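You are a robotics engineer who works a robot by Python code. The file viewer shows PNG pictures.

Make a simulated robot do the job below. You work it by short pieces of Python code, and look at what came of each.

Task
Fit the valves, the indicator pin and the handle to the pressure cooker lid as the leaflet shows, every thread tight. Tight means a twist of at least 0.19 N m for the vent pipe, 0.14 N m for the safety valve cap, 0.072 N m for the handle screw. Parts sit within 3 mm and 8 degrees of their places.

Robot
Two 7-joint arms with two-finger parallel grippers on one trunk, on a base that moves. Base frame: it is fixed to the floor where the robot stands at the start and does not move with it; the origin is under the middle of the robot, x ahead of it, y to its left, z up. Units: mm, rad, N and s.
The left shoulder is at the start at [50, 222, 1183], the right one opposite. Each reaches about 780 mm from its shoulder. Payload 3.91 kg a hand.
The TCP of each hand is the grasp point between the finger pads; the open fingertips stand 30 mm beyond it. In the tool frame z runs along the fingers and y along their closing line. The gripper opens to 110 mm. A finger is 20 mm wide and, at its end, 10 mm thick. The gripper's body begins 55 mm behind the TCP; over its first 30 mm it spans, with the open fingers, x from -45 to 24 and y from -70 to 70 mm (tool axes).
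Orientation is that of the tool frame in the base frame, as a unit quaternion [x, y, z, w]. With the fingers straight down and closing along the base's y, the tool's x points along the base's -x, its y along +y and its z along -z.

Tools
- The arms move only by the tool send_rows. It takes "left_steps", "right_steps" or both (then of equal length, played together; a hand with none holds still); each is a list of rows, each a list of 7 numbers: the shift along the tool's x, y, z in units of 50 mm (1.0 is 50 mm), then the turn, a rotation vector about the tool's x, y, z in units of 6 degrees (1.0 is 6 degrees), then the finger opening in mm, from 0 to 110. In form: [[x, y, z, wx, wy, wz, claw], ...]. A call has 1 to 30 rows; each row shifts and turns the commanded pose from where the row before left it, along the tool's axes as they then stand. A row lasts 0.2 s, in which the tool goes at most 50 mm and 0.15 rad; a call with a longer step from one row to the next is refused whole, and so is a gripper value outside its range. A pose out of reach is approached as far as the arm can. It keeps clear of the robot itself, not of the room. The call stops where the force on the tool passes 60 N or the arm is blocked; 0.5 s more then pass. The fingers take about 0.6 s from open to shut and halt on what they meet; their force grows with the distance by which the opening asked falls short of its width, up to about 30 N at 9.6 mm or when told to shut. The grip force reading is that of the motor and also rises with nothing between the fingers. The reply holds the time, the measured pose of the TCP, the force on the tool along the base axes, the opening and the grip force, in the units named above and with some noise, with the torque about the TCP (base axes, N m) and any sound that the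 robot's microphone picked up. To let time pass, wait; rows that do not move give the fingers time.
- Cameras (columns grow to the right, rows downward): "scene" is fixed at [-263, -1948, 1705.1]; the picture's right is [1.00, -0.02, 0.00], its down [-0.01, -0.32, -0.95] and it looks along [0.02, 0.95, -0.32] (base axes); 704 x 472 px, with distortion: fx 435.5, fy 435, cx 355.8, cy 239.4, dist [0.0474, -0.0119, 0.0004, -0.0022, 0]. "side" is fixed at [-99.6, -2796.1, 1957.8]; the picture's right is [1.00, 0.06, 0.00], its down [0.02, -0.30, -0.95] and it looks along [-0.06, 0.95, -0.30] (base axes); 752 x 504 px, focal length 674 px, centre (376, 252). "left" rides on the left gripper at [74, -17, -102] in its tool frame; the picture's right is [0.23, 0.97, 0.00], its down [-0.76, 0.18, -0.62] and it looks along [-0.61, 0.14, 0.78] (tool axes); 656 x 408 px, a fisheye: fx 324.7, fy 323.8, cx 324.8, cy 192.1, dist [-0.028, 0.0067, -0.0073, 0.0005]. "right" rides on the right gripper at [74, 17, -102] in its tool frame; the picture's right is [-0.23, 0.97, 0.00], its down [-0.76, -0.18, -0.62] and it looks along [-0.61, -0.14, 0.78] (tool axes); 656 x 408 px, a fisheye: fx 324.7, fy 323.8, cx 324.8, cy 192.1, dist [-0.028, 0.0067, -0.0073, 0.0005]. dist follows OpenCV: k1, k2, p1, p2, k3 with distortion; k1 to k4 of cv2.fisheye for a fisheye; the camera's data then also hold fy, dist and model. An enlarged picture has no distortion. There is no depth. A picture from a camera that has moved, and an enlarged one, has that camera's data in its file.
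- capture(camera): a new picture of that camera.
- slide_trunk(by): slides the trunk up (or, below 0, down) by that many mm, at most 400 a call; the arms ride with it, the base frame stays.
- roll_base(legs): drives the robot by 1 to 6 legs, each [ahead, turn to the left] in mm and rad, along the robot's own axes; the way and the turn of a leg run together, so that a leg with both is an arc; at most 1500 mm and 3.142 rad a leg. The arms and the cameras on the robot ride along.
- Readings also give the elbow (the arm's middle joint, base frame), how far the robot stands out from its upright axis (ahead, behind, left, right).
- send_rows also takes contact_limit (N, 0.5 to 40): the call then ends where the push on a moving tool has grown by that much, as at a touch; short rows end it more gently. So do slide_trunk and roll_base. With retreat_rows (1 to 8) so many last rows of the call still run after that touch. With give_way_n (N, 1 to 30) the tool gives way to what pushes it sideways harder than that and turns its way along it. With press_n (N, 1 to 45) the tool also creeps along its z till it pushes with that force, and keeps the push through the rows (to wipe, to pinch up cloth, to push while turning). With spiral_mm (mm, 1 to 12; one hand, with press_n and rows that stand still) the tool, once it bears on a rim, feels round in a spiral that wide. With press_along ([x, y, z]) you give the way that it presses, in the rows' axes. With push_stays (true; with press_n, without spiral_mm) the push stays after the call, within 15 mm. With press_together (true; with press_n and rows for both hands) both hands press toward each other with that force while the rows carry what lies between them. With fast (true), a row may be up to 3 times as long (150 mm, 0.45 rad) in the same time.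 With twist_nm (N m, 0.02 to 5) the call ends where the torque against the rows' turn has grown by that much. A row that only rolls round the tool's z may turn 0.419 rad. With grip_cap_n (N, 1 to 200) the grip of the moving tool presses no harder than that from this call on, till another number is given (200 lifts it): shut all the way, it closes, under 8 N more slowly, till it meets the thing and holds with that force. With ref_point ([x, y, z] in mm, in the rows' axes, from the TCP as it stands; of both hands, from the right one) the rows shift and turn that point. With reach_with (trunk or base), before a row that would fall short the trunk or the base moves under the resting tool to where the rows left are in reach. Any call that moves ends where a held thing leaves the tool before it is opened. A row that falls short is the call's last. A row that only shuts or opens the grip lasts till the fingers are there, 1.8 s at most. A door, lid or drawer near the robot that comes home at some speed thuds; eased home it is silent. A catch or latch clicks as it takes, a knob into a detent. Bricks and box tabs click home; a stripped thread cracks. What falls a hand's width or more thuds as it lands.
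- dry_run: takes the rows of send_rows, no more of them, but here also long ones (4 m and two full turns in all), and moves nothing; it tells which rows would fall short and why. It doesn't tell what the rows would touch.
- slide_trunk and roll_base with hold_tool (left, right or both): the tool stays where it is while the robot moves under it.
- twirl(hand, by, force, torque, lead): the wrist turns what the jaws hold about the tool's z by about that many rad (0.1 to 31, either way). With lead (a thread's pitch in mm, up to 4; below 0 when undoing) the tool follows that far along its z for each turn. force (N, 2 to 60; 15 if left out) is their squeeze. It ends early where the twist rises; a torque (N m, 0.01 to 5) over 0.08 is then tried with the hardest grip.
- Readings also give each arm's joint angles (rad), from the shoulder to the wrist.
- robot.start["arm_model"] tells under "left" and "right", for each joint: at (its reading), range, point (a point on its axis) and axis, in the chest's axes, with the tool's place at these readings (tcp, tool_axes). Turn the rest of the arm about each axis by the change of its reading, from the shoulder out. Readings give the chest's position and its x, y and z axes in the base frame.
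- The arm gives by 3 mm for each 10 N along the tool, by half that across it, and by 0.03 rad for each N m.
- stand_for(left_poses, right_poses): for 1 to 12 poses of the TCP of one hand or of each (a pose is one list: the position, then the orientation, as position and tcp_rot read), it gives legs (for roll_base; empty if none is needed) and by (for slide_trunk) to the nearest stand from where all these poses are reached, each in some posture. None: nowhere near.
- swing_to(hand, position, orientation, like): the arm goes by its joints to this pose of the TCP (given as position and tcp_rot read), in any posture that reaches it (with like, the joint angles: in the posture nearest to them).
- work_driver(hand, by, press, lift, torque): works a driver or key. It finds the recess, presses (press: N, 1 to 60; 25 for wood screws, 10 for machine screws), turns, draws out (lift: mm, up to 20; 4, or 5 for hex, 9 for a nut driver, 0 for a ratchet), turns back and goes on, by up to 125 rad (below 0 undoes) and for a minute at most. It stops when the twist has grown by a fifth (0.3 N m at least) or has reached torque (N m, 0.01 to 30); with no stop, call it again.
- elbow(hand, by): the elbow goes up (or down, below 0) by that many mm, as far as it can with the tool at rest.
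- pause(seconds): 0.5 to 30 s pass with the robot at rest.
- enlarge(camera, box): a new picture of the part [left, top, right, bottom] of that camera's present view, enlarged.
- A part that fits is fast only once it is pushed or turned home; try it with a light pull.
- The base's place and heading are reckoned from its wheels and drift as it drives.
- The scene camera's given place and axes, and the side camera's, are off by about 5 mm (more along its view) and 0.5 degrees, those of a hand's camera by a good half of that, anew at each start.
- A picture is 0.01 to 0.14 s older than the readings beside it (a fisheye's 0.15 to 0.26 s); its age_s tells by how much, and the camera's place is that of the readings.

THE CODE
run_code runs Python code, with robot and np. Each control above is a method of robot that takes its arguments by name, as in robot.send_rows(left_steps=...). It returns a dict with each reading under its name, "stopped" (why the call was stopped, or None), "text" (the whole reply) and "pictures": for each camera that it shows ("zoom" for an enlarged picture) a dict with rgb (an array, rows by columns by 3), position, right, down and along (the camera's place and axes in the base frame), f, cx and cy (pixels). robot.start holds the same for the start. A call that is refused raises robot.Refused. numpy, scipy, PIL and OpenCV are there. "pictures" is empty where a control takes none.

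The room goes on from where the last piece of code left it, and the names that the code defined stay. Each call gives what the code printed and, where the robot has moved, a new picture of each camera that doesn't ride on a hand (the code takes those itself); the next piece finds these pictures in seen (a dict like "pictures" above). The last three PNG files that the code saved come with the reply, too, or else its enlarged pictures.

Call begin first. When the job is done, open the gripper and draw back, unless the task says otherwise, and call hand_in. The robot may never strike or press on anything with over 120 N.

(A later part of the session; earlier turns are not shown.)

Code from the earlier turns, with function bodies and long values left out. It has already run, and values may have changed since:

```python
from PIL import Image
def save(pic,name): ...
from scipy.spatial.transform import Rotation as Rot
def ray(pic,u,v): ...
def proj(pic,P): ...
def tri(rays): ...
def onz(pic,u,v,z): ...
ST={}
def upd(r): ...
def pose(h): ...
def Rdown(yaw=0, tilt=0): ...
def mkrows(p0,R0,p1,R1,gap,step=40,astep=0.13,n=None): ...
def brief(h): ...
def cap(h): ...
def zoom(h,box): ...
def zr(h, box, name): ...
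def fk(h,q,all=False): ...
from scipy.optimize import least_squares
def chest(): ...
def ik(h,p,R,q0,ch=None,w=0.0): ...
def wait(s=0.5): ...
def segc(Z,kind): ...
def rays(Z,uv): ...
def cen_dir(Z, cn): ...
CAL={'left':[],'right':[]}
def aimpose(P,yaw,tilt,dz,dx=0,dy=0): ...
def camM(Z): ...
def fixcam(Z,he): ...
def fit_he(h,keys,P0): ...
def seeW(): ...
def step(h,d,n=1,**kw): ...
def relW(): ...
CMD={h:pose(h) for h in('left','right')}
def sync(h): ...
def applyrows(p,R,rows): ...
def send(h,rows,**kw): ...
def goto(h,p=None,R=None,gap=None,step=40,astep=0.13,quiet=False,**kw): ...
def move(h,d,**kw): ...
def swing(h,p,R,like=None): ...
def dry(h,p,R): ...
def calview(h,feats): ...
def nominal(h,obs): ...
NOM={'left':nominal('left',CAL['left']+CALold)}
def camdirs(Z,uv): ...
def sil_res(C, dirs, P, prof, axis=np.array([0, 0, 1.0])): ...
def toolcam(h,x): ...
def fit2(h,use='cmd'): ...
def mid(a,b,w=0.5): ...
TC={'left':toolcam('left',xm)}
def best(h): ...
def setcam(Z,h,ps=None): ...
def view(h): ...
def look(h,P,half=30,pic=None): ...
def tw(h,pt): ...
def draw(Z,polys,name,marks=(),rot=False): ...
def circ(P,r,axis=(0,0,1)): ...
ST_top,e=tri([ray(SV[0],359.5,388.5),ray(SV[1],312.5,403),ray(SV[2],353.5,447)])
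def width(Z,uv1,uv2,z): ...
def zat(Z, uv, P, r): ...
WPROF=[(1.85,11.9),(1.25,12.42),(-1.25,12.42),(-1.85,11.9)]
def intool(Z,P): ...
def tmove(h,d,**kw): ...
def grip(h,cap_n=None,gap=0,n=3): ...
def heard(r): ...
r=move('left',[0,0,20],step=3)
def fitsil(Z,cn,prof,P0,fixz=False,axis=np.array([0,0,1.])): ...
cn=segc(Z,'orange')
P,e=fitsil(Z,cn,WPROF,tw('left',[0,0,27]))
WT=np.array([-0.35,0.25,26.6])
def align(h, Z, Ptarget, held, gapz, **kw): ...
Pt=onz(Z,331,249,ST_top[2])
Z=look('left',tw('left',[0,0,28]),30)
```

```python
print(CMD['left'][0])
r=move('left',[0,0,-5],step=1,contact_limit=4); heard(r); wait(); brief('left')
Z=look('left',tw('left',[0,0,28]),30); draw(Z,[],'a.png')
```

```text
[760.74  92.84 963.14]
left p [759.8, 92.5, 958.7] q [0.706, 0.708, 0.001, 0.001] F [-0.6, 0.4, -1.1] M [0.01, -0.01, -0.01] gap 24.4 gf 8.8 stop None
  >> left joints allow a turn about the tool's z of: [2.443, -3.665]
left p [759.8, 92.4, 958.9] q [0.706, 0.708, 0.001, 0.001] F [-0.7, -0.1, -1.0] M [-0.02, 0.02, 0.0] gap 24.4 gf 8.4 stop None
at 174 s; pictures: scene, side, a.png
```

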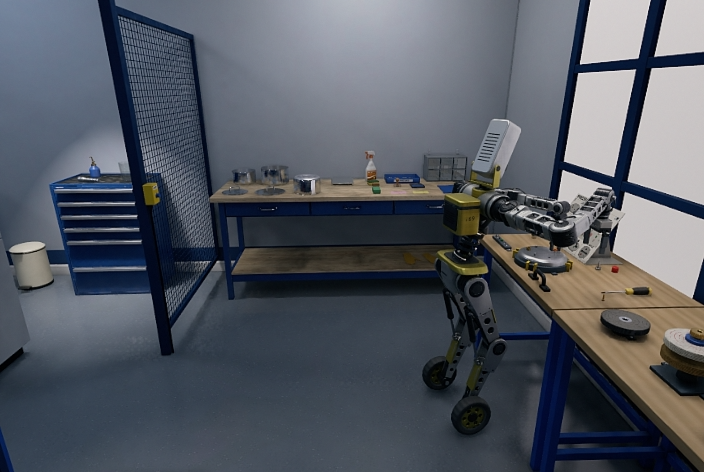

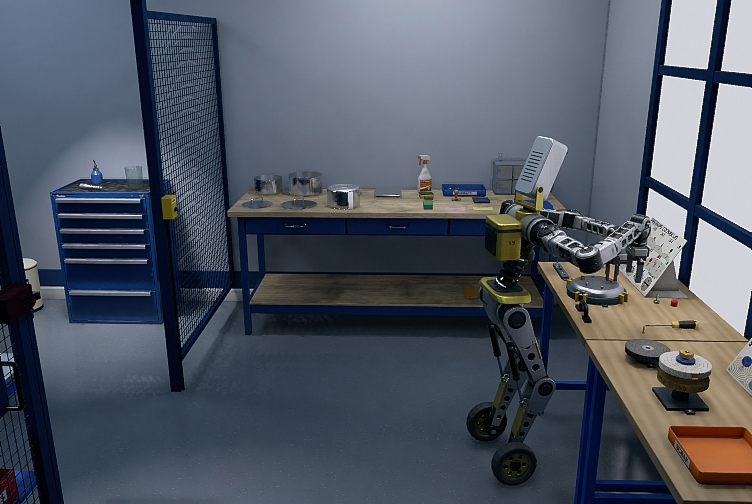

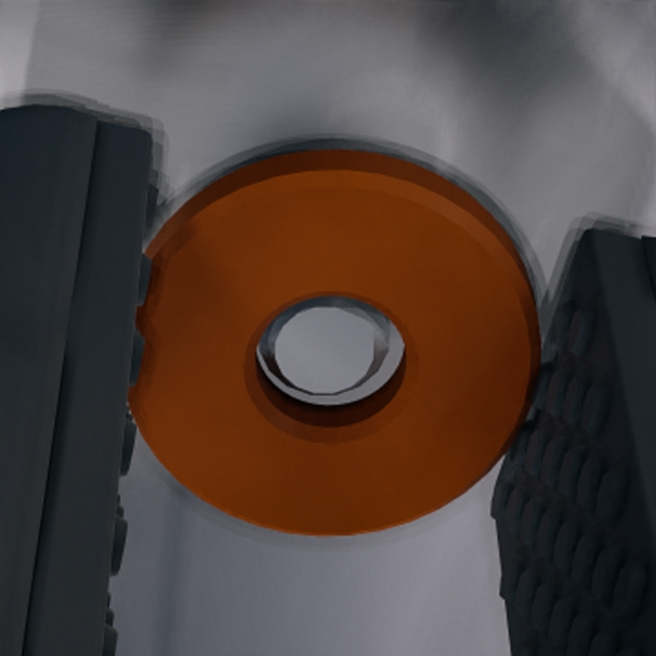

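```python
r=move('left',[0,0,-10],step=0.8,contact_limit=3); heard(r); wait(); brief('left')
Z=look('left',tw('left',[0,0,28]),30); draw(Z,[],'a.png')
```

```text
left p [759.8, 92.5, 949.6] q [0.706, 0.708, 0.001, 0.001] F [-0.8, 0.4, 3.4] M [0.02, 0.05, 0.02] gap 24.4 gf 8.5 stop None
  >> left joints allow a turn about the tool's z of: [2.443, -3.491]
left p [759.8, 92.5, 949.5] q [0.706, 0.708, 0.001, 0.001] F [0.8, 0.6, 2.6] M [0.01, 0.07, 0.02] gap 24.4 gf 8.4 stop None
at 178 s; pictures: scene, side, a.png
```

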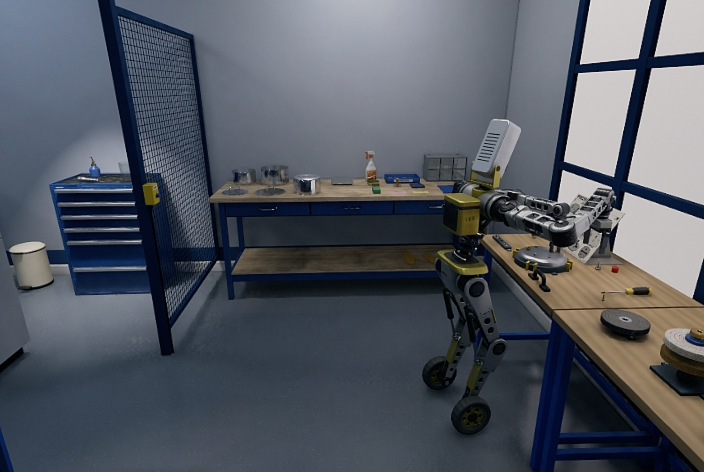

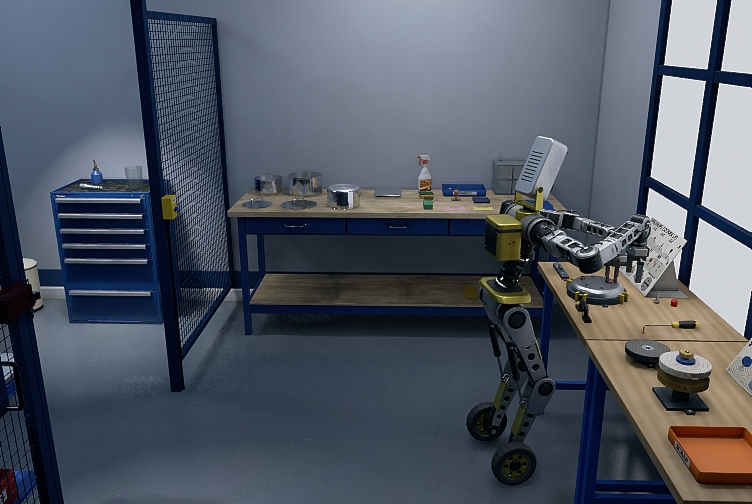

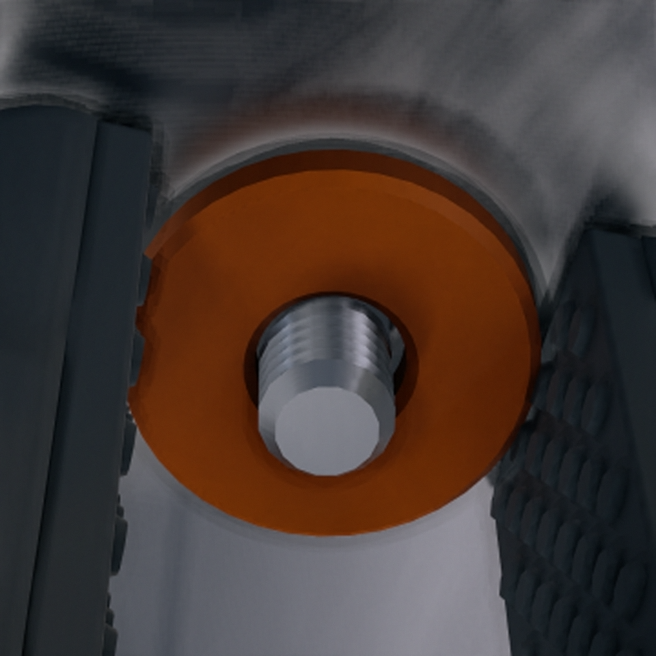

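```python
move('left',[0,0,1.1],quiet=True)
r=grip('left',gap=36); heard(r)
move('left',[0,0,45],step=10); wait()
Z=look('left',[760,92.6,925],40); cn=segc(Z,'orange'); P,e=fitsil(Z,cn,WPROF,[760,92.6,922]); print(P,e); draw(Z,[],'a.png')
```

```text
left p [759.8, 92.6, 949.6] q [0.706, 0.708, 0.001, 0.001] F [-0.3, -0.8, 0.0] M [0.03, 0.01, 0.0] gap 36.2 gf 0.2 stop None
  >> left joints allow a turn about the tool's z of: [2.443, -3.491]
left p [760.4, 92.6, 994.7] q [0.706, 0.708, 0.002, 0.0] F [0.6, -0.8, -0.3] M [0.02, 0.0, 0.01] gap 36.2 gf 0.3 stop None
[760.81  92.57 921.67] 0.017758179074744973
at 181 s; pictures: scene, side, a.png
```

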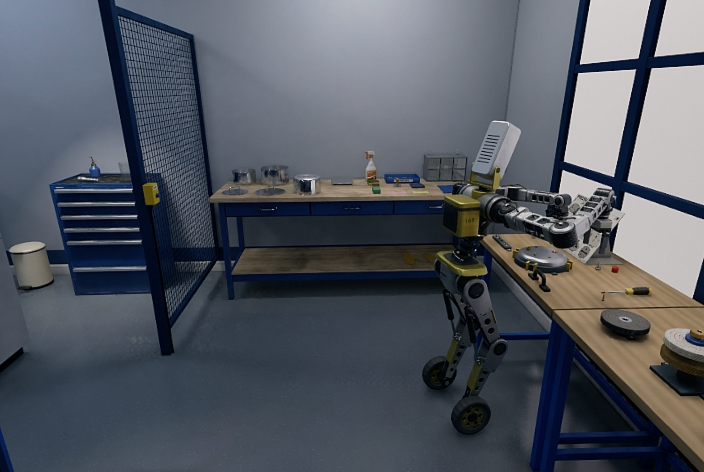

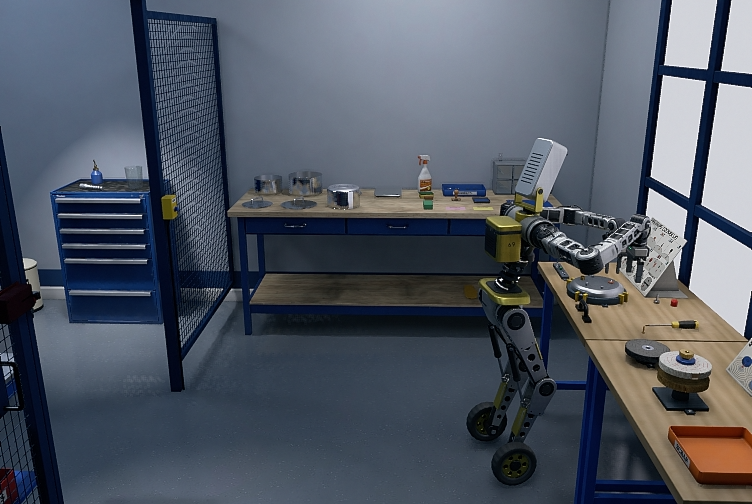

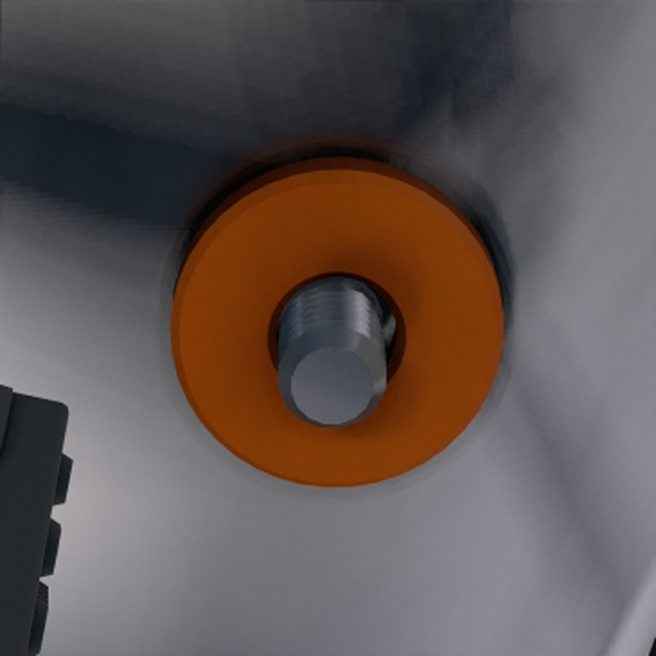

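```python
move('left',[0,0,50],quiet=True)
goto('left',[620,420,1060],Rdown(0),gap=60)
PW2=np.array([760.6,92.6,921.7])
swing('right',[745,-100,1060],Rdown(30)); print(ST['right_elbow'],ST['right_joint angles'])
FR={'w':(PW2,'orange',50)}; CAL['right']=[]
for yaw,tilt,dz,dx,dy in [(0,0,75,0,0),(-30,0,75,0,0),(45,0,75,0,0),(90,0,75,0,0),(120,0,75,0,0),(90,0,150,-30,30),(45,0,150,-30,-30),(0,0,150,-30,30),(-30,0,150,-30,-30),(20,-15,100,-10,-30),(0,20,100,20,-30),(60,20,100,20,30),(80,-15,100,-10,0),(30,25,80,0,0),(30,0,66,0,0)]:
    p,R=aimpose(PW2,yaw,tilt,dz,dx,dy)
    t=dry('right',p,R)
    if 'every row' not in t: print('skip',yaw,tilt,t[:100]); continue
    goto('right',p,R,quiet=True); calview('right',FR); print('   ',ST['right_elbow'],ST['right_joint angles'])
Image.new('RGB',(8,8)).save('n.png')
```

```text
left p [619.9, 420.1, 1059.6] q [0.0, 1.0, -0.001, 0.002] F [0.3, 0.0, -0.3] M [0.01, 0.0, 0.01] gap 60.3 gf 0.0 stop None
right p [744.0, -99.7, 1060.4] q [-0.259, 0.966, 0.001, 0.0] F [0.2, -0.6, 0.1] M [-0.01, -0.04, 0.02] gap 109.9 gf 0.1 stop None
[627.0, -360.3, 1215.3] [1.824, 1.178, -1.609, 2.129, 1.759, -1.684, 0.693]
Traceback (most recent call last):
  File "code35", line 11, in <module>
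    goto('right',p,R,quiet=True); calview('right',FR); print('   ',ST['right_elbow'],ST['right_joint angles'])
                                  ~~~~~~~^^^^^^^^^^^^
  File "code22", line 38, in calview
    Z=look(h,P,half,pic); cn=segc(Z,kind)
  File "code24", line 13, in look
    return setcam(zoom(h,[u-half,v-half,u+half,v+half]),h)
  File "code24", line 7, in setcam
    p,R=ps if ps is not None else best(h); t,Rc=TC[h]; Z=dict(Z); Z['position']=p+R.apply(t); M=(R*Rc).as_matrix(); Z['right'],Z['down'],Z['along']=M.T; Z['tool']=(p,R); Z['h']=h; return Z
                                                ~~^^^
KeyError: 'right'
at 189 s; pictures: scene, side, 467_zoom.png
```

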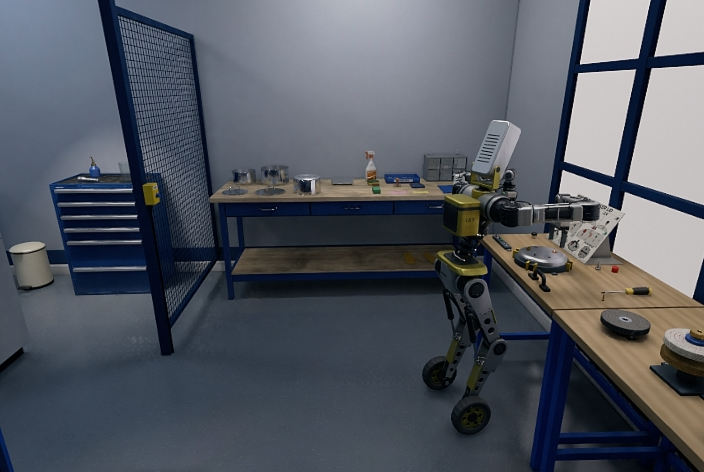

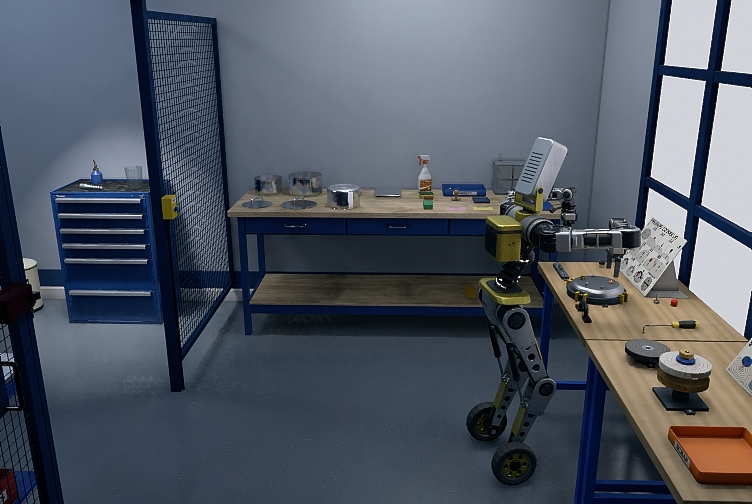

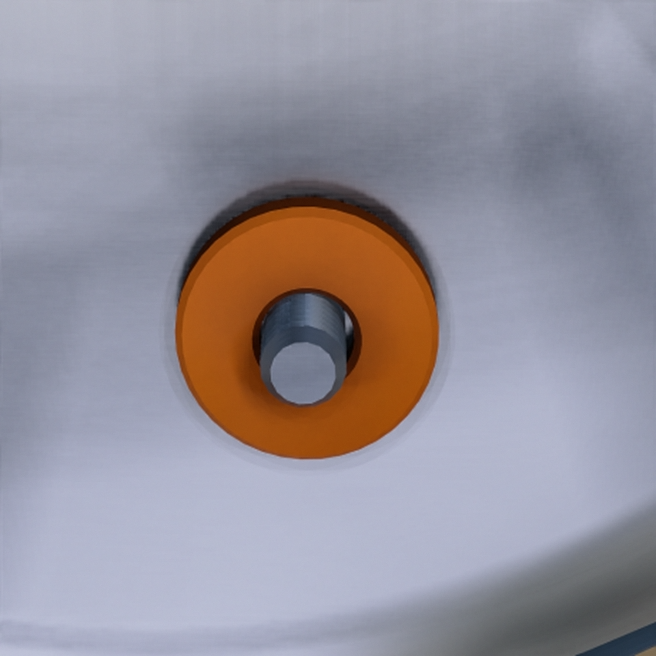

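```python
Mn=NOM['left'][1].as_matrix().copy()
Mr=np.array([[-Mn[0,0],Mn[0,1],Mn[0,2]],[Mn[1,0],-Mn[1,1],-Mn[1,2]],[-Mn[2,0],Mn[2,1],Mn[2,2]]])
NOM['right']=(NOM['left'][0]*[1,-1,1],Rot.from_matrix(Mr)); TC['right']=NOM['right']; print(Mr.T)
for yaw,tilt,dz,dx,dy in [(0,0,75,0,0),(-30,0,75,0,0),(45,0,75,0,0),(90,0,75,0,0),(120,0,75,0,0),(90,0,150,-30,30),(45,0,150,-30,-30),(0,0,150,-30,30),(-30,0,150,-30,-30),(20,-15,100,-10,-30),(0,20,100,20,-30),(60,20,100,20,30),(80,-15,100,-10,0),(30,25,80,0,0),(30,0,66,0,0)]:
    p,R=aimpose(PW2,yaw,tilt,dz,dx,dy)
    t=dry('right',p,R)
    if 'every row' not in t: print('skip',yaw,tilt,t[:100]); continue
    goto('right',p,R,quiet=True); calview('right',FR); print('   ',ST['right_elbow'],ST['right_joint angles'])
def fit3(h):
    obs=CAL[h]; n=len(obs)
    def res(x):
        t,Rc=toolcam(h,x); out=[]
        for o in obs:
            p,R=mid(o['cmd'],o['pose']); C=p+R.apply(t); dirs=(R*Rc).apply(camdirs(o['Z'],o['cn'][::3]))
            r_=sil_res(C,dirs,x[6:9],[(a_,b_+x[9]) for a_,b_ in WPROF])
            ph=np.linspace(0,2*np.pi,24,endpoint=False); N=np.c_[np.cos(ph),np.sin(ph)]; sh=N.T@r_/12
            out+=list(sh/0.4)+list((r_-N@sh)/0.06/4)
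        return np.r_[out,x[:3]/3,x[3:6]/6,x[9]/0.05,(x[8]-921.7)/1.0]
    s=least_squares(res,np.r_[np.zeros(6),PW2,0])
    cov=np.linalg.inv(s.jac.T@s.jac)
    print(s.x,'\nsd',np.sqrt(np.diag(cov)),'\n',s.fun[:-8].reshape(n,-1)[:,:2].T*0.4,np.std(s.fun[:-8].reshape(n,-1)[:,2:])*0.24); return s.x
xr=fit3('right'); TC['right']=toolcam('right',xr)
goto('right',gap=20); wait(1)
Z=look('right',tw('right',[0,0,25]),60); g=ST['right_finger_gap']/2
draw(Z,[tw('right',[[10,s*g,0],[10,s*g,30],[-10,s*g,30],[-10,s*g,0]]) for s in(1,-1)],'a.png',[tw('right',[0,0,30]),tw('right',[0,0,0])])
```

```text
[[-0.23  0.97  0.  ]
 [-0.76 -0.18 -0.62]
 [-0.61 -0.14  0.78]]
['w'] [0.4 1.2 0.4] [2. 2. 0.]
    [724.6, -191.8, 1212.7] [1.686, 0.515, -1.696, 1.789, 1.655, -1.484, 1.518]
['w'] [0.2 0.6 0.3] [ 2.45  1.41 -1.62]
    [725.2, -193.1, 1214.3] [1.721, 0.513, -1.721, 1.791, 1.684, -1.47, 2.04]
['w'] [-0.1  0.7  0.1] [-1.85 -0.77  1.36]
    [727.1, -196.4, 1207.1] [1.679, 0.517, -1.686, 1.792, 1.651, -1.491, 0.738]
['w'] [0.1 0.7 0. ] [-2.83  0.   -2.83]
    [728.6, -193.6, 1202.2] [1.653, 0.518, -1.662, 1.791, 1.632, -1.506, -0.051]
['w'] [1.8 0.6 0.4] [-3.73 -2.46  1.76]
    [728.9, -193.8, 1199.8] [1.634, 0.518, -1.637, 1.785, 1.62, -1.525, -0.572]
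['w'] [-0.1  0.2 -0.1] [-0.   -2.83 -1.41]
    [717.4, -215.1, 1235.4] [1.798, 0.588, -1.592, 1.707, 1.775, -1.646, -0.192]
['w'] [0.33 0.5  0.  ] [ 0.76 -1.85 -2.34]
    [717.3, -194.9, 1253.6] [1.848, 0.515, -1.613, 1.902, 1.827, -1.583, 0.852]
['w'] [1.  0.5 0.6] [ 0. -4.  2.]
    [708.4, -223.0, 1264.4] [1.915, 0.616, -1.691, 1.936, 1.857, -1.548, 1.557]
['w'] [ 0.28 -0.58  0.7 ] [-0.9   4.38 -1.62]
    [717.7, -155.1, 1274.1] [1.922, 0.37, -1.731, 1.676, 1.897, -1.506, 2.044]
['w'] [-0.98  0.46 -1.28] [-0.09  0.95  4.5 ]
    [729.6, -135.0, 1215.9] [1.698, 0.316, -1.682, 1.431, 1.925, -1.656, 1.021]
['w'] [-0.19  1.3  -0.01] [-2.32 -0.63 -1.62]
    [721.4, -153.0, 1261.2] [1.871, 0.382, -1.812, 1.974, 1.436, -1.436, 1.852]
['w'] [ 0.12  0.44 -0.11] [ 1.74 -3.14  2.3 ]
    [693.4, -274.8, 1234.0] [1.831, 0.803, -1.805, 2.033, 1.559, -1.129, 0.454]
['w'] [-2.02 -0.48 -0.18] [-3.04 -2.46  0.71]
    [724.0, -120.1, 1253.8] [1.841, 0.274, -1.85, 1.553, 1.864, -1.637, 0.077]
[] [-1.92 -0.9  -0.  ] [-3.49 -0.97  2.11]
    [708.2, -239.6, 1248.9] [1.868, 0.665, -1.941, 2.272, 1.183, -1.187, 1.438]
['w'] [-0.8 -0.1  0.6] [-3.86 -1.04 -0.31]
    [722.5, -186.5, 1240.2] [1.803, 0.49, -1.869, 1.796, 1.735, -1.342, 0.988]
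[ -0.4    1.     3.18  -8.97   3.65   4.68 760.67  92.86 922.27  -0.08] 
sd [0.58 0.58 0.77 2.58 2.64 3.54 0.16 0.16 0.58 0.04] 
 [[-0.72 -0.41  0.03 -0.12  0.09  0.05 -0.36 -0.15  0.34  0.72  0.03 -0.4  -0.04  0.47]
 [-0.26 -0.15 -0.23 -0.12  0.22  0.19  0.37 -0.19  0.57  0.11  0.1  -0.41 -0.1   0.25]] 0.12952432884629683
right p [759.9, 92.4, 988.4] q [-0.259, 0.966, 0.002, 0.0] F [-0.2, -0.2, 0.5] M [-0.01, -0.03, -0.02] gap 19.8 gf 0.0 stop None
at 223 s; pictures: scene, side, a.png
```

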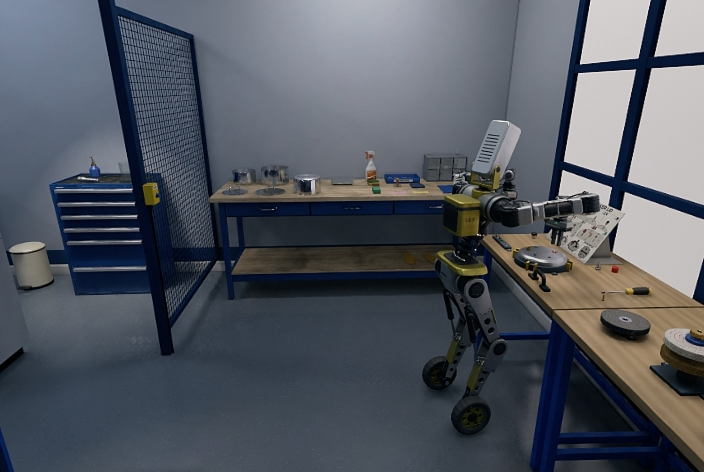

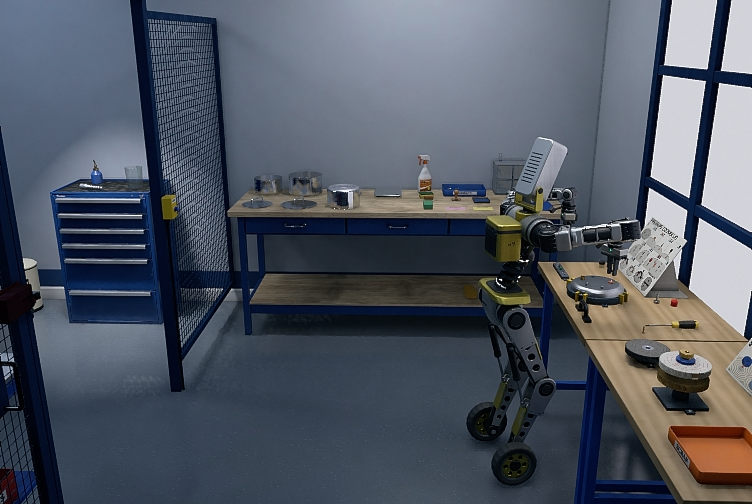

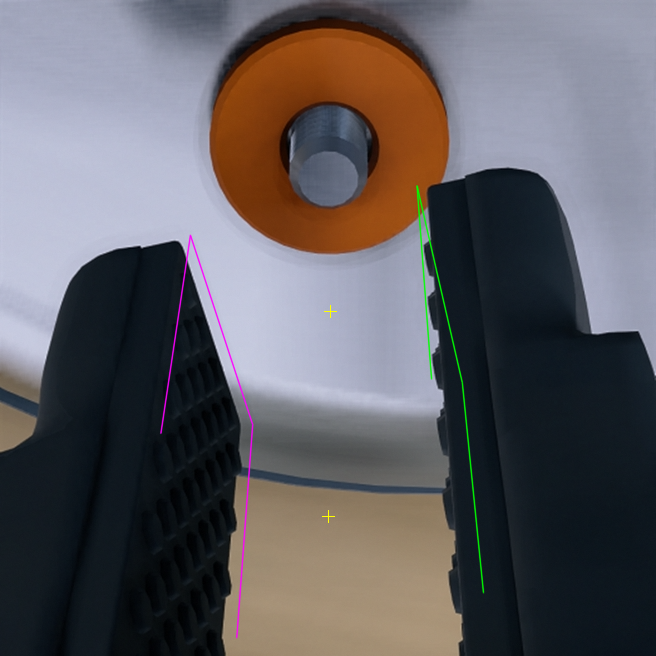

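```python
move('right',[0,0,40],gap=70,quiet=True)
PV=np.array([925,0,870.]); VV=[]
goto('right',[850,-40,1030],Rdown(30,10)); wait(); VV.append(view('right')); save(VV[-1],'a.png'); Z1=look('right',PV,50); draw(Z1,[],'b.png',[PV])
print(dry('right',[930,-60,1000],Rdown(90,10)))
goto('right',[930,-60,1000],Rdown(90,10)); wait(); VV.append(view('right')); save(VV[-1],'c.png'); print(ST['right_joint angles'],ST['right_elbow'])
```

```text
right p [849.3, -41.4, 1029.5] q [-0.26, 0.962, 0.023, 0.083] F [0.7, -1.0, -0.2] M [-0.02, 0.0, -0.01] gap 70.2 gf 0.0 stop None
every row is in reach
right p [931.8, -60.0, 1000.7] q [-0.703, 0.705, 0.063, 0.064] F [-0.1, 0.3, 0.2] M [-0.01, 0.01, -0.03] gap 70.2 gf 0.0 stop None
[1.721, 0.784, -1.799, 1.265, 1.845, -1.37, -0.866] [702.4, -270.4, 1207.8]
at 228 s; pictures: scene, side, a.png, b.png, c.png
```

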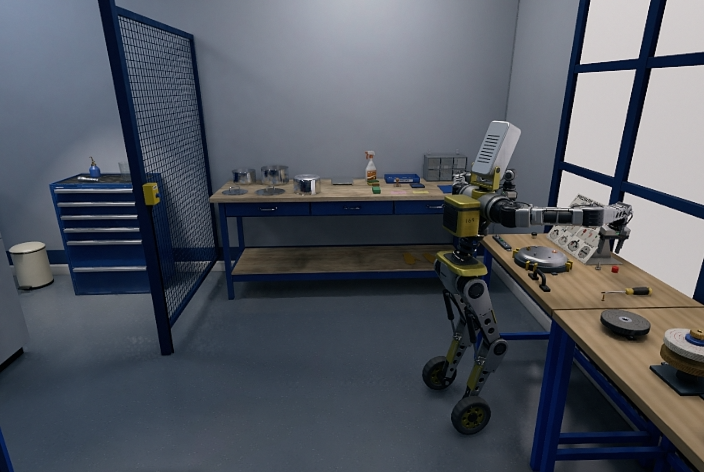

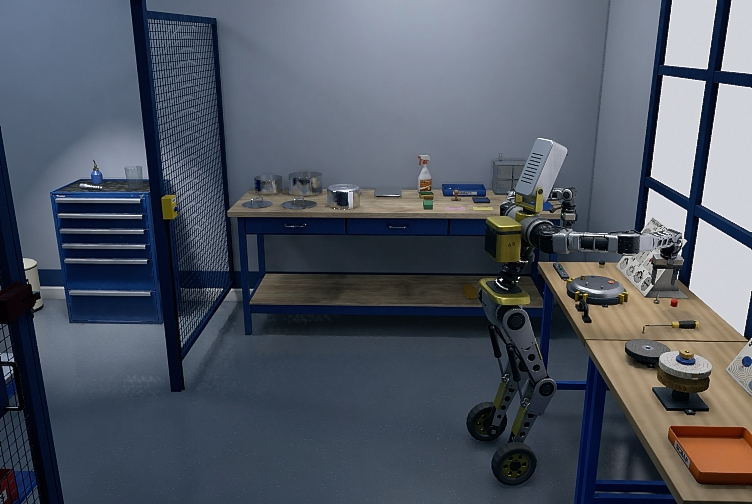

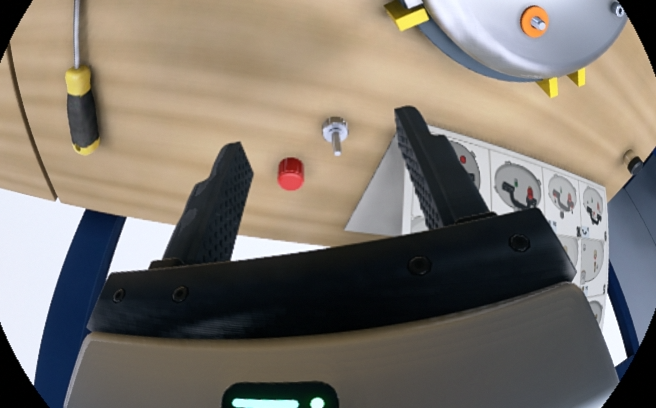

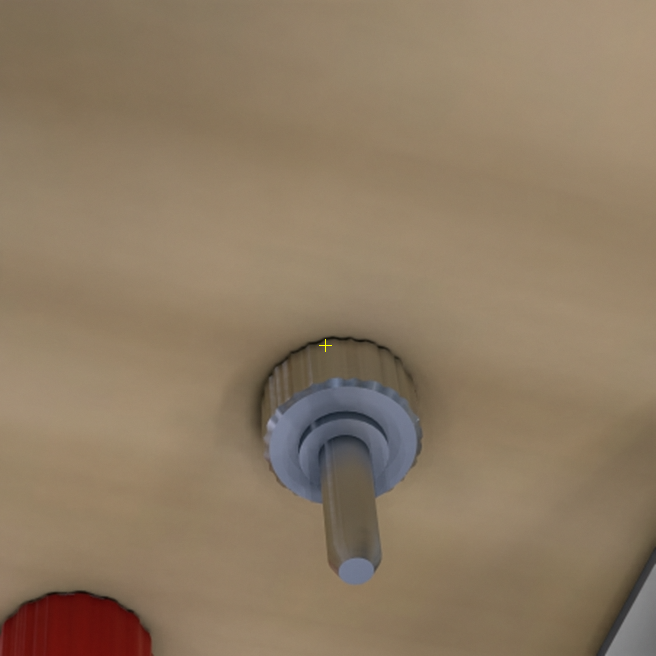

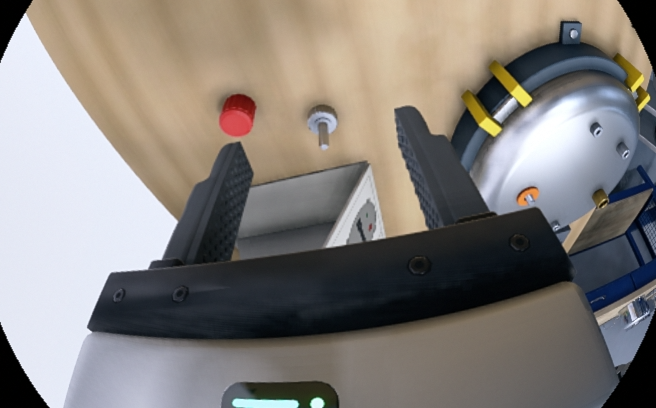

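```python
Z2=setcam(zoom('right',[285,90,360,165]),'right'); draw(Z2,[],'a.png')
Z3=setcam(zoom('right',[200,80,275,155]),'right'); draw(Z3,[],'b.png')
print(tri([ray(VV[0],337.5,153),ray(VV[1],324,146)]),tri([ray(VV[0],291,179),ray(VV[1],236,121)]))
print('leaf',onz(VV[1],367,161,857),onz(VV[0],345,230,857))
```

```text
(array([940.33,   7.5 , 901.  ]), [0.01, 0.01]) (array([1003.74,  -20.85,  881.2 ]), [0.08, 0.08])
leaf [910.65  74.73 857.  ] [1111.51   80.26  857.  ]
at 228 s; pictures: a.png, b.png
```

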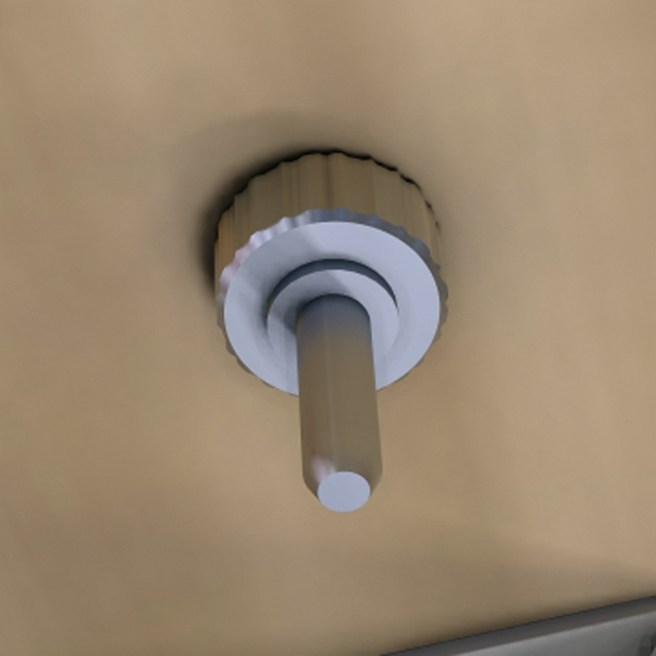

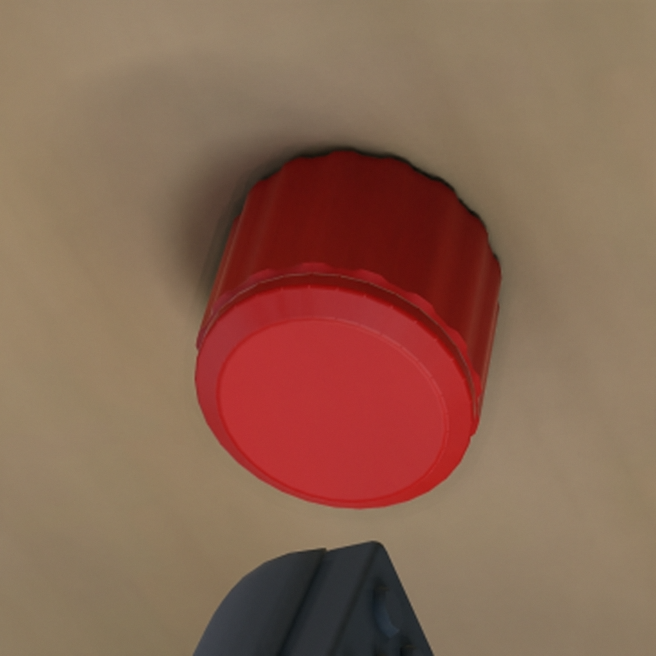

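```python
VT,e=tri([ray(Z1,356,571),ray(Z2,344,492)]); print(VT,e)
def zaxis(Z,uv,P):
    o,d=ray(Z,*uv); t=((P[:2]-o[:2])@d[:2])/(d[:2]@d[:2]); q=o+t*d; return q[2],np.linalg.norm(q[:2]-P[:2])
print('tip d',width(Z2,(318,492),(370,492),VT[2]),'tube',width(Z2,(302,470),(383,470),VT[2]-4))
zk=zaxis(Z2,(332,309),VT); zc=zaxis(Z2,(333,324),VT); print('knob top',zk,'collar',zc)
print('knob top d',width(Z2,(224,309),(440,309),zk[0]),'knurl',width(Z2,(216,298),(449,298),zk[0]-1),'collar d',width(Z2,(267,324),(399,324),zc[0]))
print('bottom',zat(Z2,(330,152),VT,13),zat(Z1,(340,337),VT,13))
draw(Z2,[circ([*VT[:2],zk[0]],12),circ([*VT[:2],855],13),circ(VT,2.5)],'a.png')
draw(Z1,[circ([*VT[:2],zk[0]],12),circ([*VT[:2],855],13),circ(VT,2.5)],'b.png')
```

```text
[939.97   7.61 902.37] [0.07, 0.07]
tip d 5.137409527877669 tube 8.103820721378462
knob top (np.float64(872.9890344743749), np.float64(0.011306017911287821)) collar (np.float64(875.5823724769125), np.float64(0.009955842123219148))
knob top d 23.030488434909664 knurl 24.85718213657899 collar d 13.982603433941383
bottom 863.4404037242642 862.9634376283137
at 228 s; pictures: a.png, b.png
```

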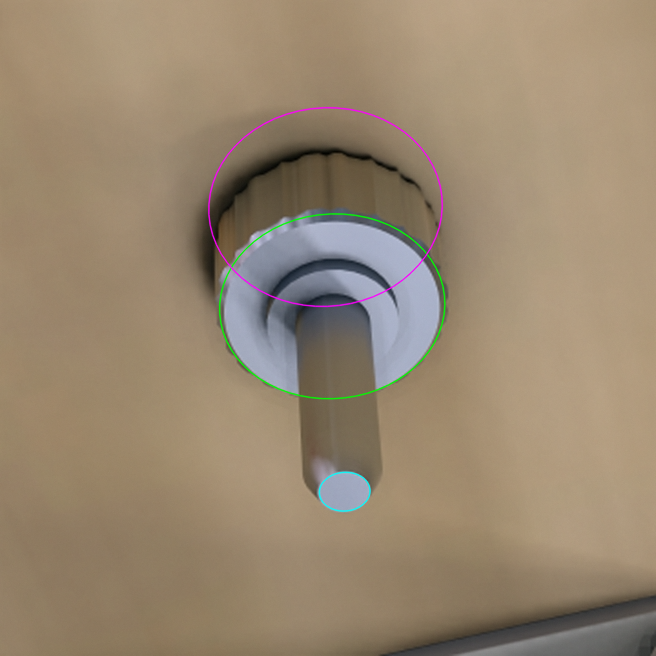

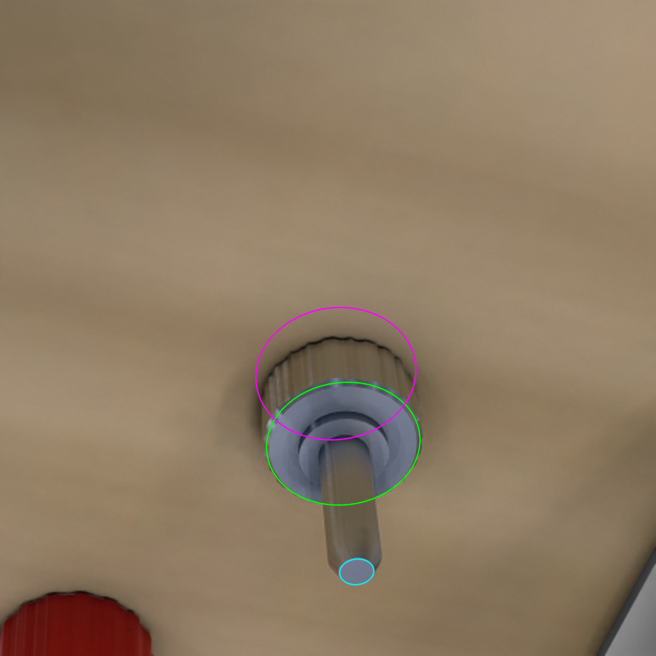

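```python
goto('right',[*VT[:2],960],Rdown(90),gap=44,quiet=True)
goto('right',[*VT[:2],912],step=10); wait(); print(ST['right_joint angles'],ST['right_elbow'])
Z=look('right',[*VT[:2],882],50); draw(Z,[circ([*VT[:2],873],11.5),circ(VT,2.55)],'a.png')
```

```text
right p [940.9, 8.1, 910.6] q [0.708, -0.706, 0.0, -0.002] F [1.0, -0.2, -0.3] M [0.0, 0.03, 0.0] gap 44.3 gf 0.0 stop None
[1.545, 0.461, -1.861, 1.018, 1.712, -1.3, -0.777] [730.7, -178.8, 1175.6]
at 231 s; pictures: scene, side, a.png
```

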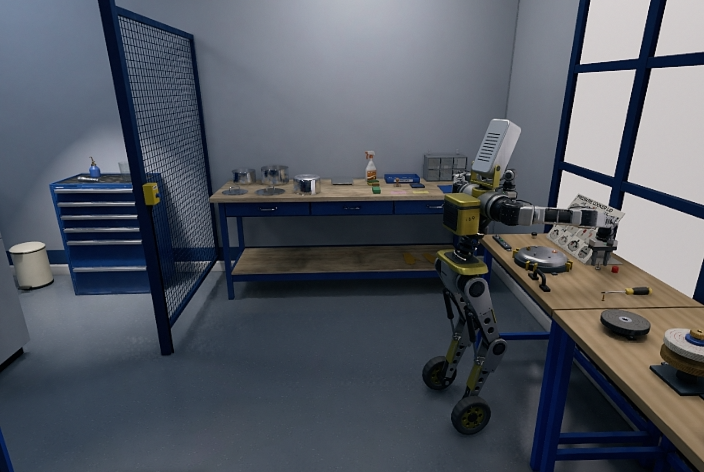

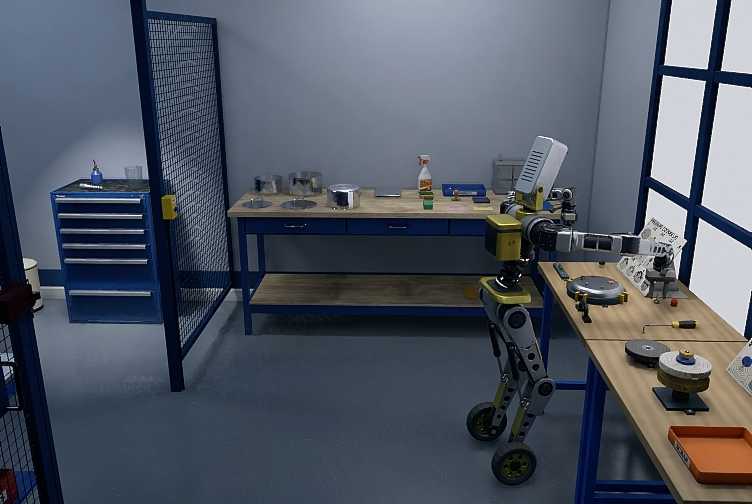

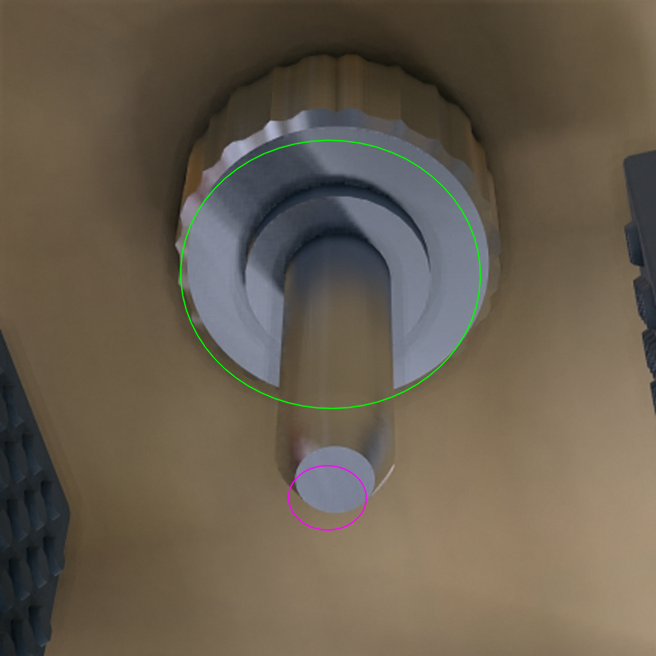

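```python
from scipy.ndimage import map_coordinates, gaussian_filter
def edgepts(Z,P,r,w=6,n=72,axis=(0,0,1),ang=None):
    g=gaussian_filter(np.asarray(Z['rgb'],float),(0.8,0.8,0)); g=np.sqrt(g)*16
    axis=np.array(axis,float); a1=Z['position']-P; a1=a1-axis*(a1@axis); a1/=np.linalg.norm(a1); a2=np.cross(axis,a1)
    th=np.linspace(-np.pi,np.pi,n,endpoint=False) if ang is None else np.radians(np.linspace(ang[0],ang[1],n))
    f=lambda t:proj(Z,P+r*(np.cos(t)[:,None]*a1+np.sin(t)[:,None]*a2))
    uv=f(th); tg=f(th+0.01)-f(th-0.01); nr=np.c_[tg[:,1],-tg[:,0]]; nr/=np.linalg.norm(nr,axis=1)[:,None]
    s=np.arange(-w,w+.01,0.25); out=[]
    for p_,n_ in zip(uv,nr):
        q=p_+s[:,None]*n_
        if q.min()<1 or q.max()>g.shape[0]-2: continue
        pr=np.stack([map_coordinates(g[...,c_],[q[:,1],q[:,0]],order=1) for c_ in range(3)],1)
        gr=np.linalg.norm(pr[4:]-pr[:-4],axis=1); i=int(np.argmax(gr))
        if gr[i]>2.0 and 0<i<len(gr)-1: out.append(q[i+2])
    return np.array(out).reshape(-1,2)
def circres(Z,uv,P,r,axis=np.array([0,0,1.])):
    d=(camM(Z)@camdirs(Z,uv).T).T; t=((P-Z['position'])@axis)/(d@axis); q=Z['position']+d*t[:,None]; return np.linalg.norm(q-P,axis=1)-r
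def edgefit(Z,circles,P0,fixz=False,ws=(7,4,2.5),freer=False,axis=np.array([0,0,1.])):
    P=np.array(P0,float); rr=np.array([c_[1] for c_ in circles],float)
    for w in ws:
        E=[edgepts(Z,P+axis*c_[0],r_,w,axis=axis,ang=c_[2] if len(c_)>2 else None) for c_,r_ in zip(circles,rr)]
        def un(x):
            Pp=np.r_[x[:2],P0[2]] if fixz else x[:3]; return Pp,(x[3:] if freer else rr)
        def res(x):
            Pp,r2=un(x); return np.concatenate([circres(Z,e,Pp+axis*c_[0],r_,axis) for e,c_,r_ in zip(E,circles,r2) if len(e)]+[(x[:3]-P)*1e-3])
        s=least_squares(res,np.r_[P,rr] if freer else P,loss='cauchy',f_scale=0.05); P,rr=un(s.x)
    print('  fit',P,rr,'inl',np.mean(np.abs(s.fun)<0.1).round(2),len(s.fun)); return P
Pk=onz(Z,338,260,873); print(Pk)
Pk=edgefit(Z,[(0,11.5,(-150,150)),(29.4,2.55)],Pk,fixz=True,freer=True)
Pk2=edgefit(Z,[(0,11.5,(-150,150)),(29.4,2.55)],Pk)
Pk3=edgefit(Z2,[(0,11.5,(-150,150)),(29.4,2.55)],[*VT[:2],873],fixz=True,freer=True)
print(intool(Z,Pk),intool(Z,Pk2))
draw(Z,[circ(Pk2,11.5),circ(Pk2+[0,0,29.4],2.55)],'a.png')
```

```text
[938.98   6.08 873.  ]
  fit [939.14   6.31 873.  ] [11.63  2.61] inl 0.94 94
  fit [939.3    7.13 871.93] [11.5   2.55] inl 0.85 94
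  fit [940.05   7.57 873.  ] [11.13  2.61] inl 0.9 108
[ 1.6   0.8  39.15] [ 0.78  0.64 40.22]
at 231 s; pictures: a.png
```

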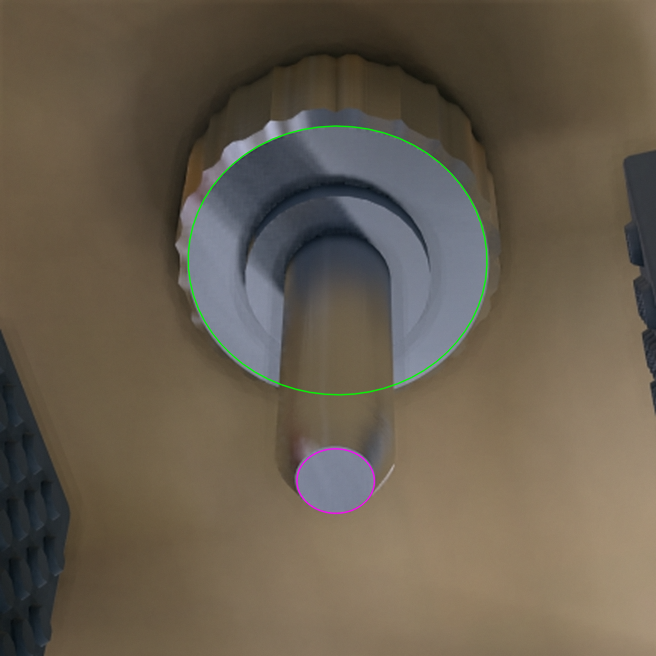

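```python
tmove('right',[1.2,0.7,15],step=5,gap=34,quiet=True)
r=move('right',[0,0,-10],step=0.7,contact_limit=2.5); heard(r); wait(); brief('right'); print(CMD['right'][0])
Z=look('right',tw('right',[0,0,8]),50)
Pk=edgefit(Z,[(0,11.55,(-150,150)),(29.4,2.58)],tw('right',[0,0,18]),ws=(16,10,5,2.5)); print(intool(Z,Pk))
draw(Z,[circ(Pk,11.55),circ(Pk+[0,0,29.4],2.58)],'a.png')
```

```text
right p [938.6, 5.2, 890.5] q [0.708, -0.706, 0.0, -0.002] F [-0.7, 0.7, 0.1] M [-0.01, -0.02, -0.01] gap 34.2 gf 0.0 stop stopped in row 12 (right hand): the force on the tool changed by as much as was asked; the commanded pose now lies on the row's line, as far along as the tool got
  >> right joints allow a turn about the tool's z of: [3.84, -2.094] | stopped in row 12 (right hand): the force on the tool changed by as much as was asked; the commanded pose now lies on the row's line, as far along as the tool got
right p [938.7, 5.1, 890.5] q [0.708, -0.706, 0.0, -0.002] F [-0.4, 0.1, 0.6] M [-0.02, 0.03, -0.03] gap 34.2 gf 0.2 stop None
[938.6   5.2 890.5]
  fit [939.04   4.08 874.98] [11.55  2.58] inl 0.94 99
[ 1.11 -0.34 15.52]
at 235 s; pictures: scene, side, a.png
```

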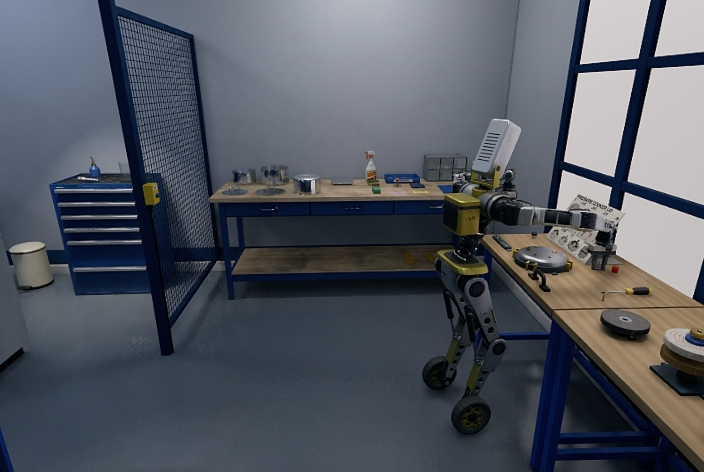

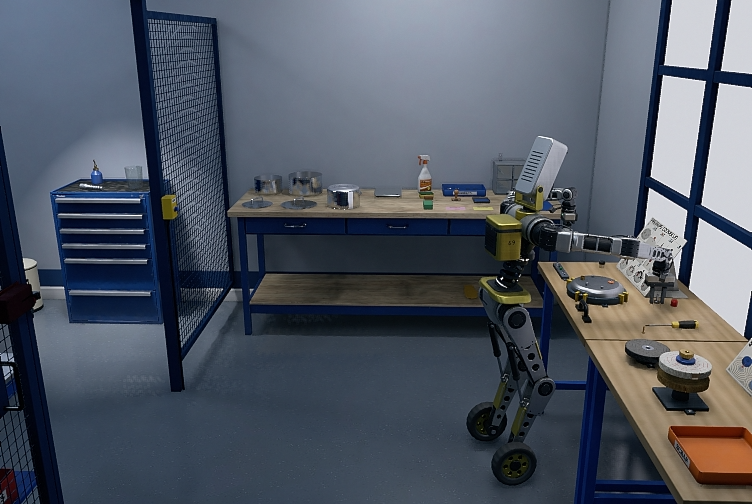

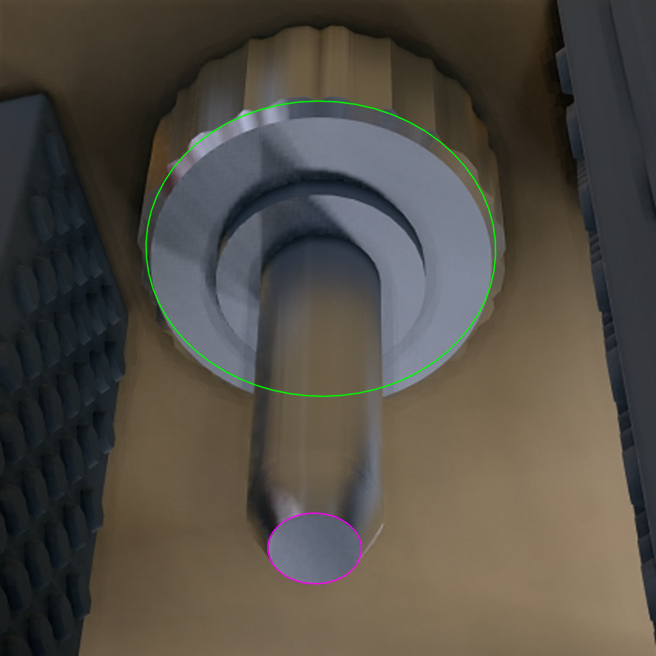

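```python
P0=onz(Z,322,255,tw('right',[0,0,18])[2])
Pk=edgefit(Z,[(0,11.55,(-150,150)),(29.4,2.58)],P0,ws=(6,4,2.5)); print(intool(Z,Pk))
Pk1=edgefit(Z,[(0,11.55,(-150,150)),(29.4,2.58)],P0,ws=(6,4,2.5),fixz=True,freer=True); print(intool(Z,Pk1))
draw(Z,[circ(Pk,11.55),circ(Pk+[0,0,29.4],2.58),circ([*Pk[:2],860.5],12.4)],'a.png')
```

```text
fit [939.02   4.04 875.03] [11.55  2.58] inl 0.97 95
[ 1.15 -0.32 15.47]
  fit [939.31   5.76 872.5 ] [11.88  2.77] inl 0.82 51
[-0.56 -0.61 18.  ]
at 235 s; pictures: a.png
```

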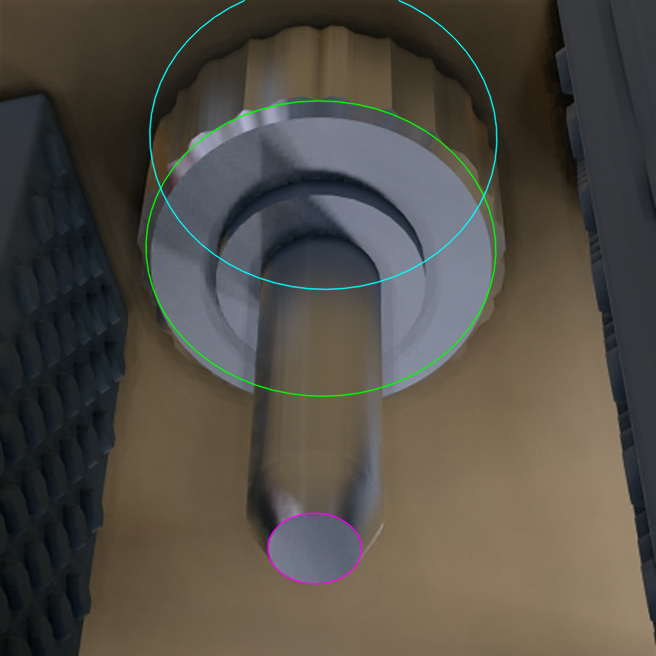

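```python
def ontz(Z,u,v,tz):
    p,R=Z['tool']; o,d=ray(Z,u,v); o=R.inv().apply(o-p); d=R.inv().apply(d); return o+d*(tz-o[2])/d[2]
for tz in (30,29): print('foot',tz,ontz(Z,322,27,tz))
for tz in (16,17,18,19):
    P=edgefit(Z,[(0,11.55,(-150,150))],tw('right',ontz(Z,322,256,tz)),ws=(10,5,2.5),fixz=True,freer=True); print(tz,intool(Z,P),ontz(Z,322,117,tz),np.linalg.norm(ontz(Z,152,262,tz)-ontz(Z,492,262,tz)))
for tz in (-14,-13,-12,-11): print(tz,ontz(Z,315,548,tz))
print('knurl d',np.linalg.norm(ontz(Z,139,240,18.5)-ontz(Z,506,245,18.5)))
```

```text
foot 30 [10.13  1.86 30.  ]
foot 29 [10.62  1.99 29.  ]
  fit [939.14   4.74 874.5 ] [11.94] inl 0.89 47
16 [ 0.46 -0.44 16.  ] [10.89  2.18 16.  ] 22.631619484589194
  fit [939.32   5.35 873.5 ] [12.03] inl 0.77 44
17 [-0.15 -0.62 17.  ] [10.36  2.04 17.  ] 22.826290821317407
  fit [939.5    5.93 872.5 ] [12.09] inl 0.87 39
18 [-0.72 -0.8  18.  ] [ 9.82  1.89 18.  ] 23.020962158045617
  fit [939.84   7.29 871.51] [11.7] inl 1.0 75
19 [-2.08 -1.14 19.  ] [ 9.28  1.75 19.  ] 23.21563349477383
-14 [  1.15  -0.34 -14.  ]
-13 [  0.31  -0.57 -13.  ]
-12 [ -0.53  -0.79 -12.  ]
-11 [ -1.36  -1.01 -11.  ]
knurl d 24.779840811501444
at 235 s; pictures: none, as the robot has not moved
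```

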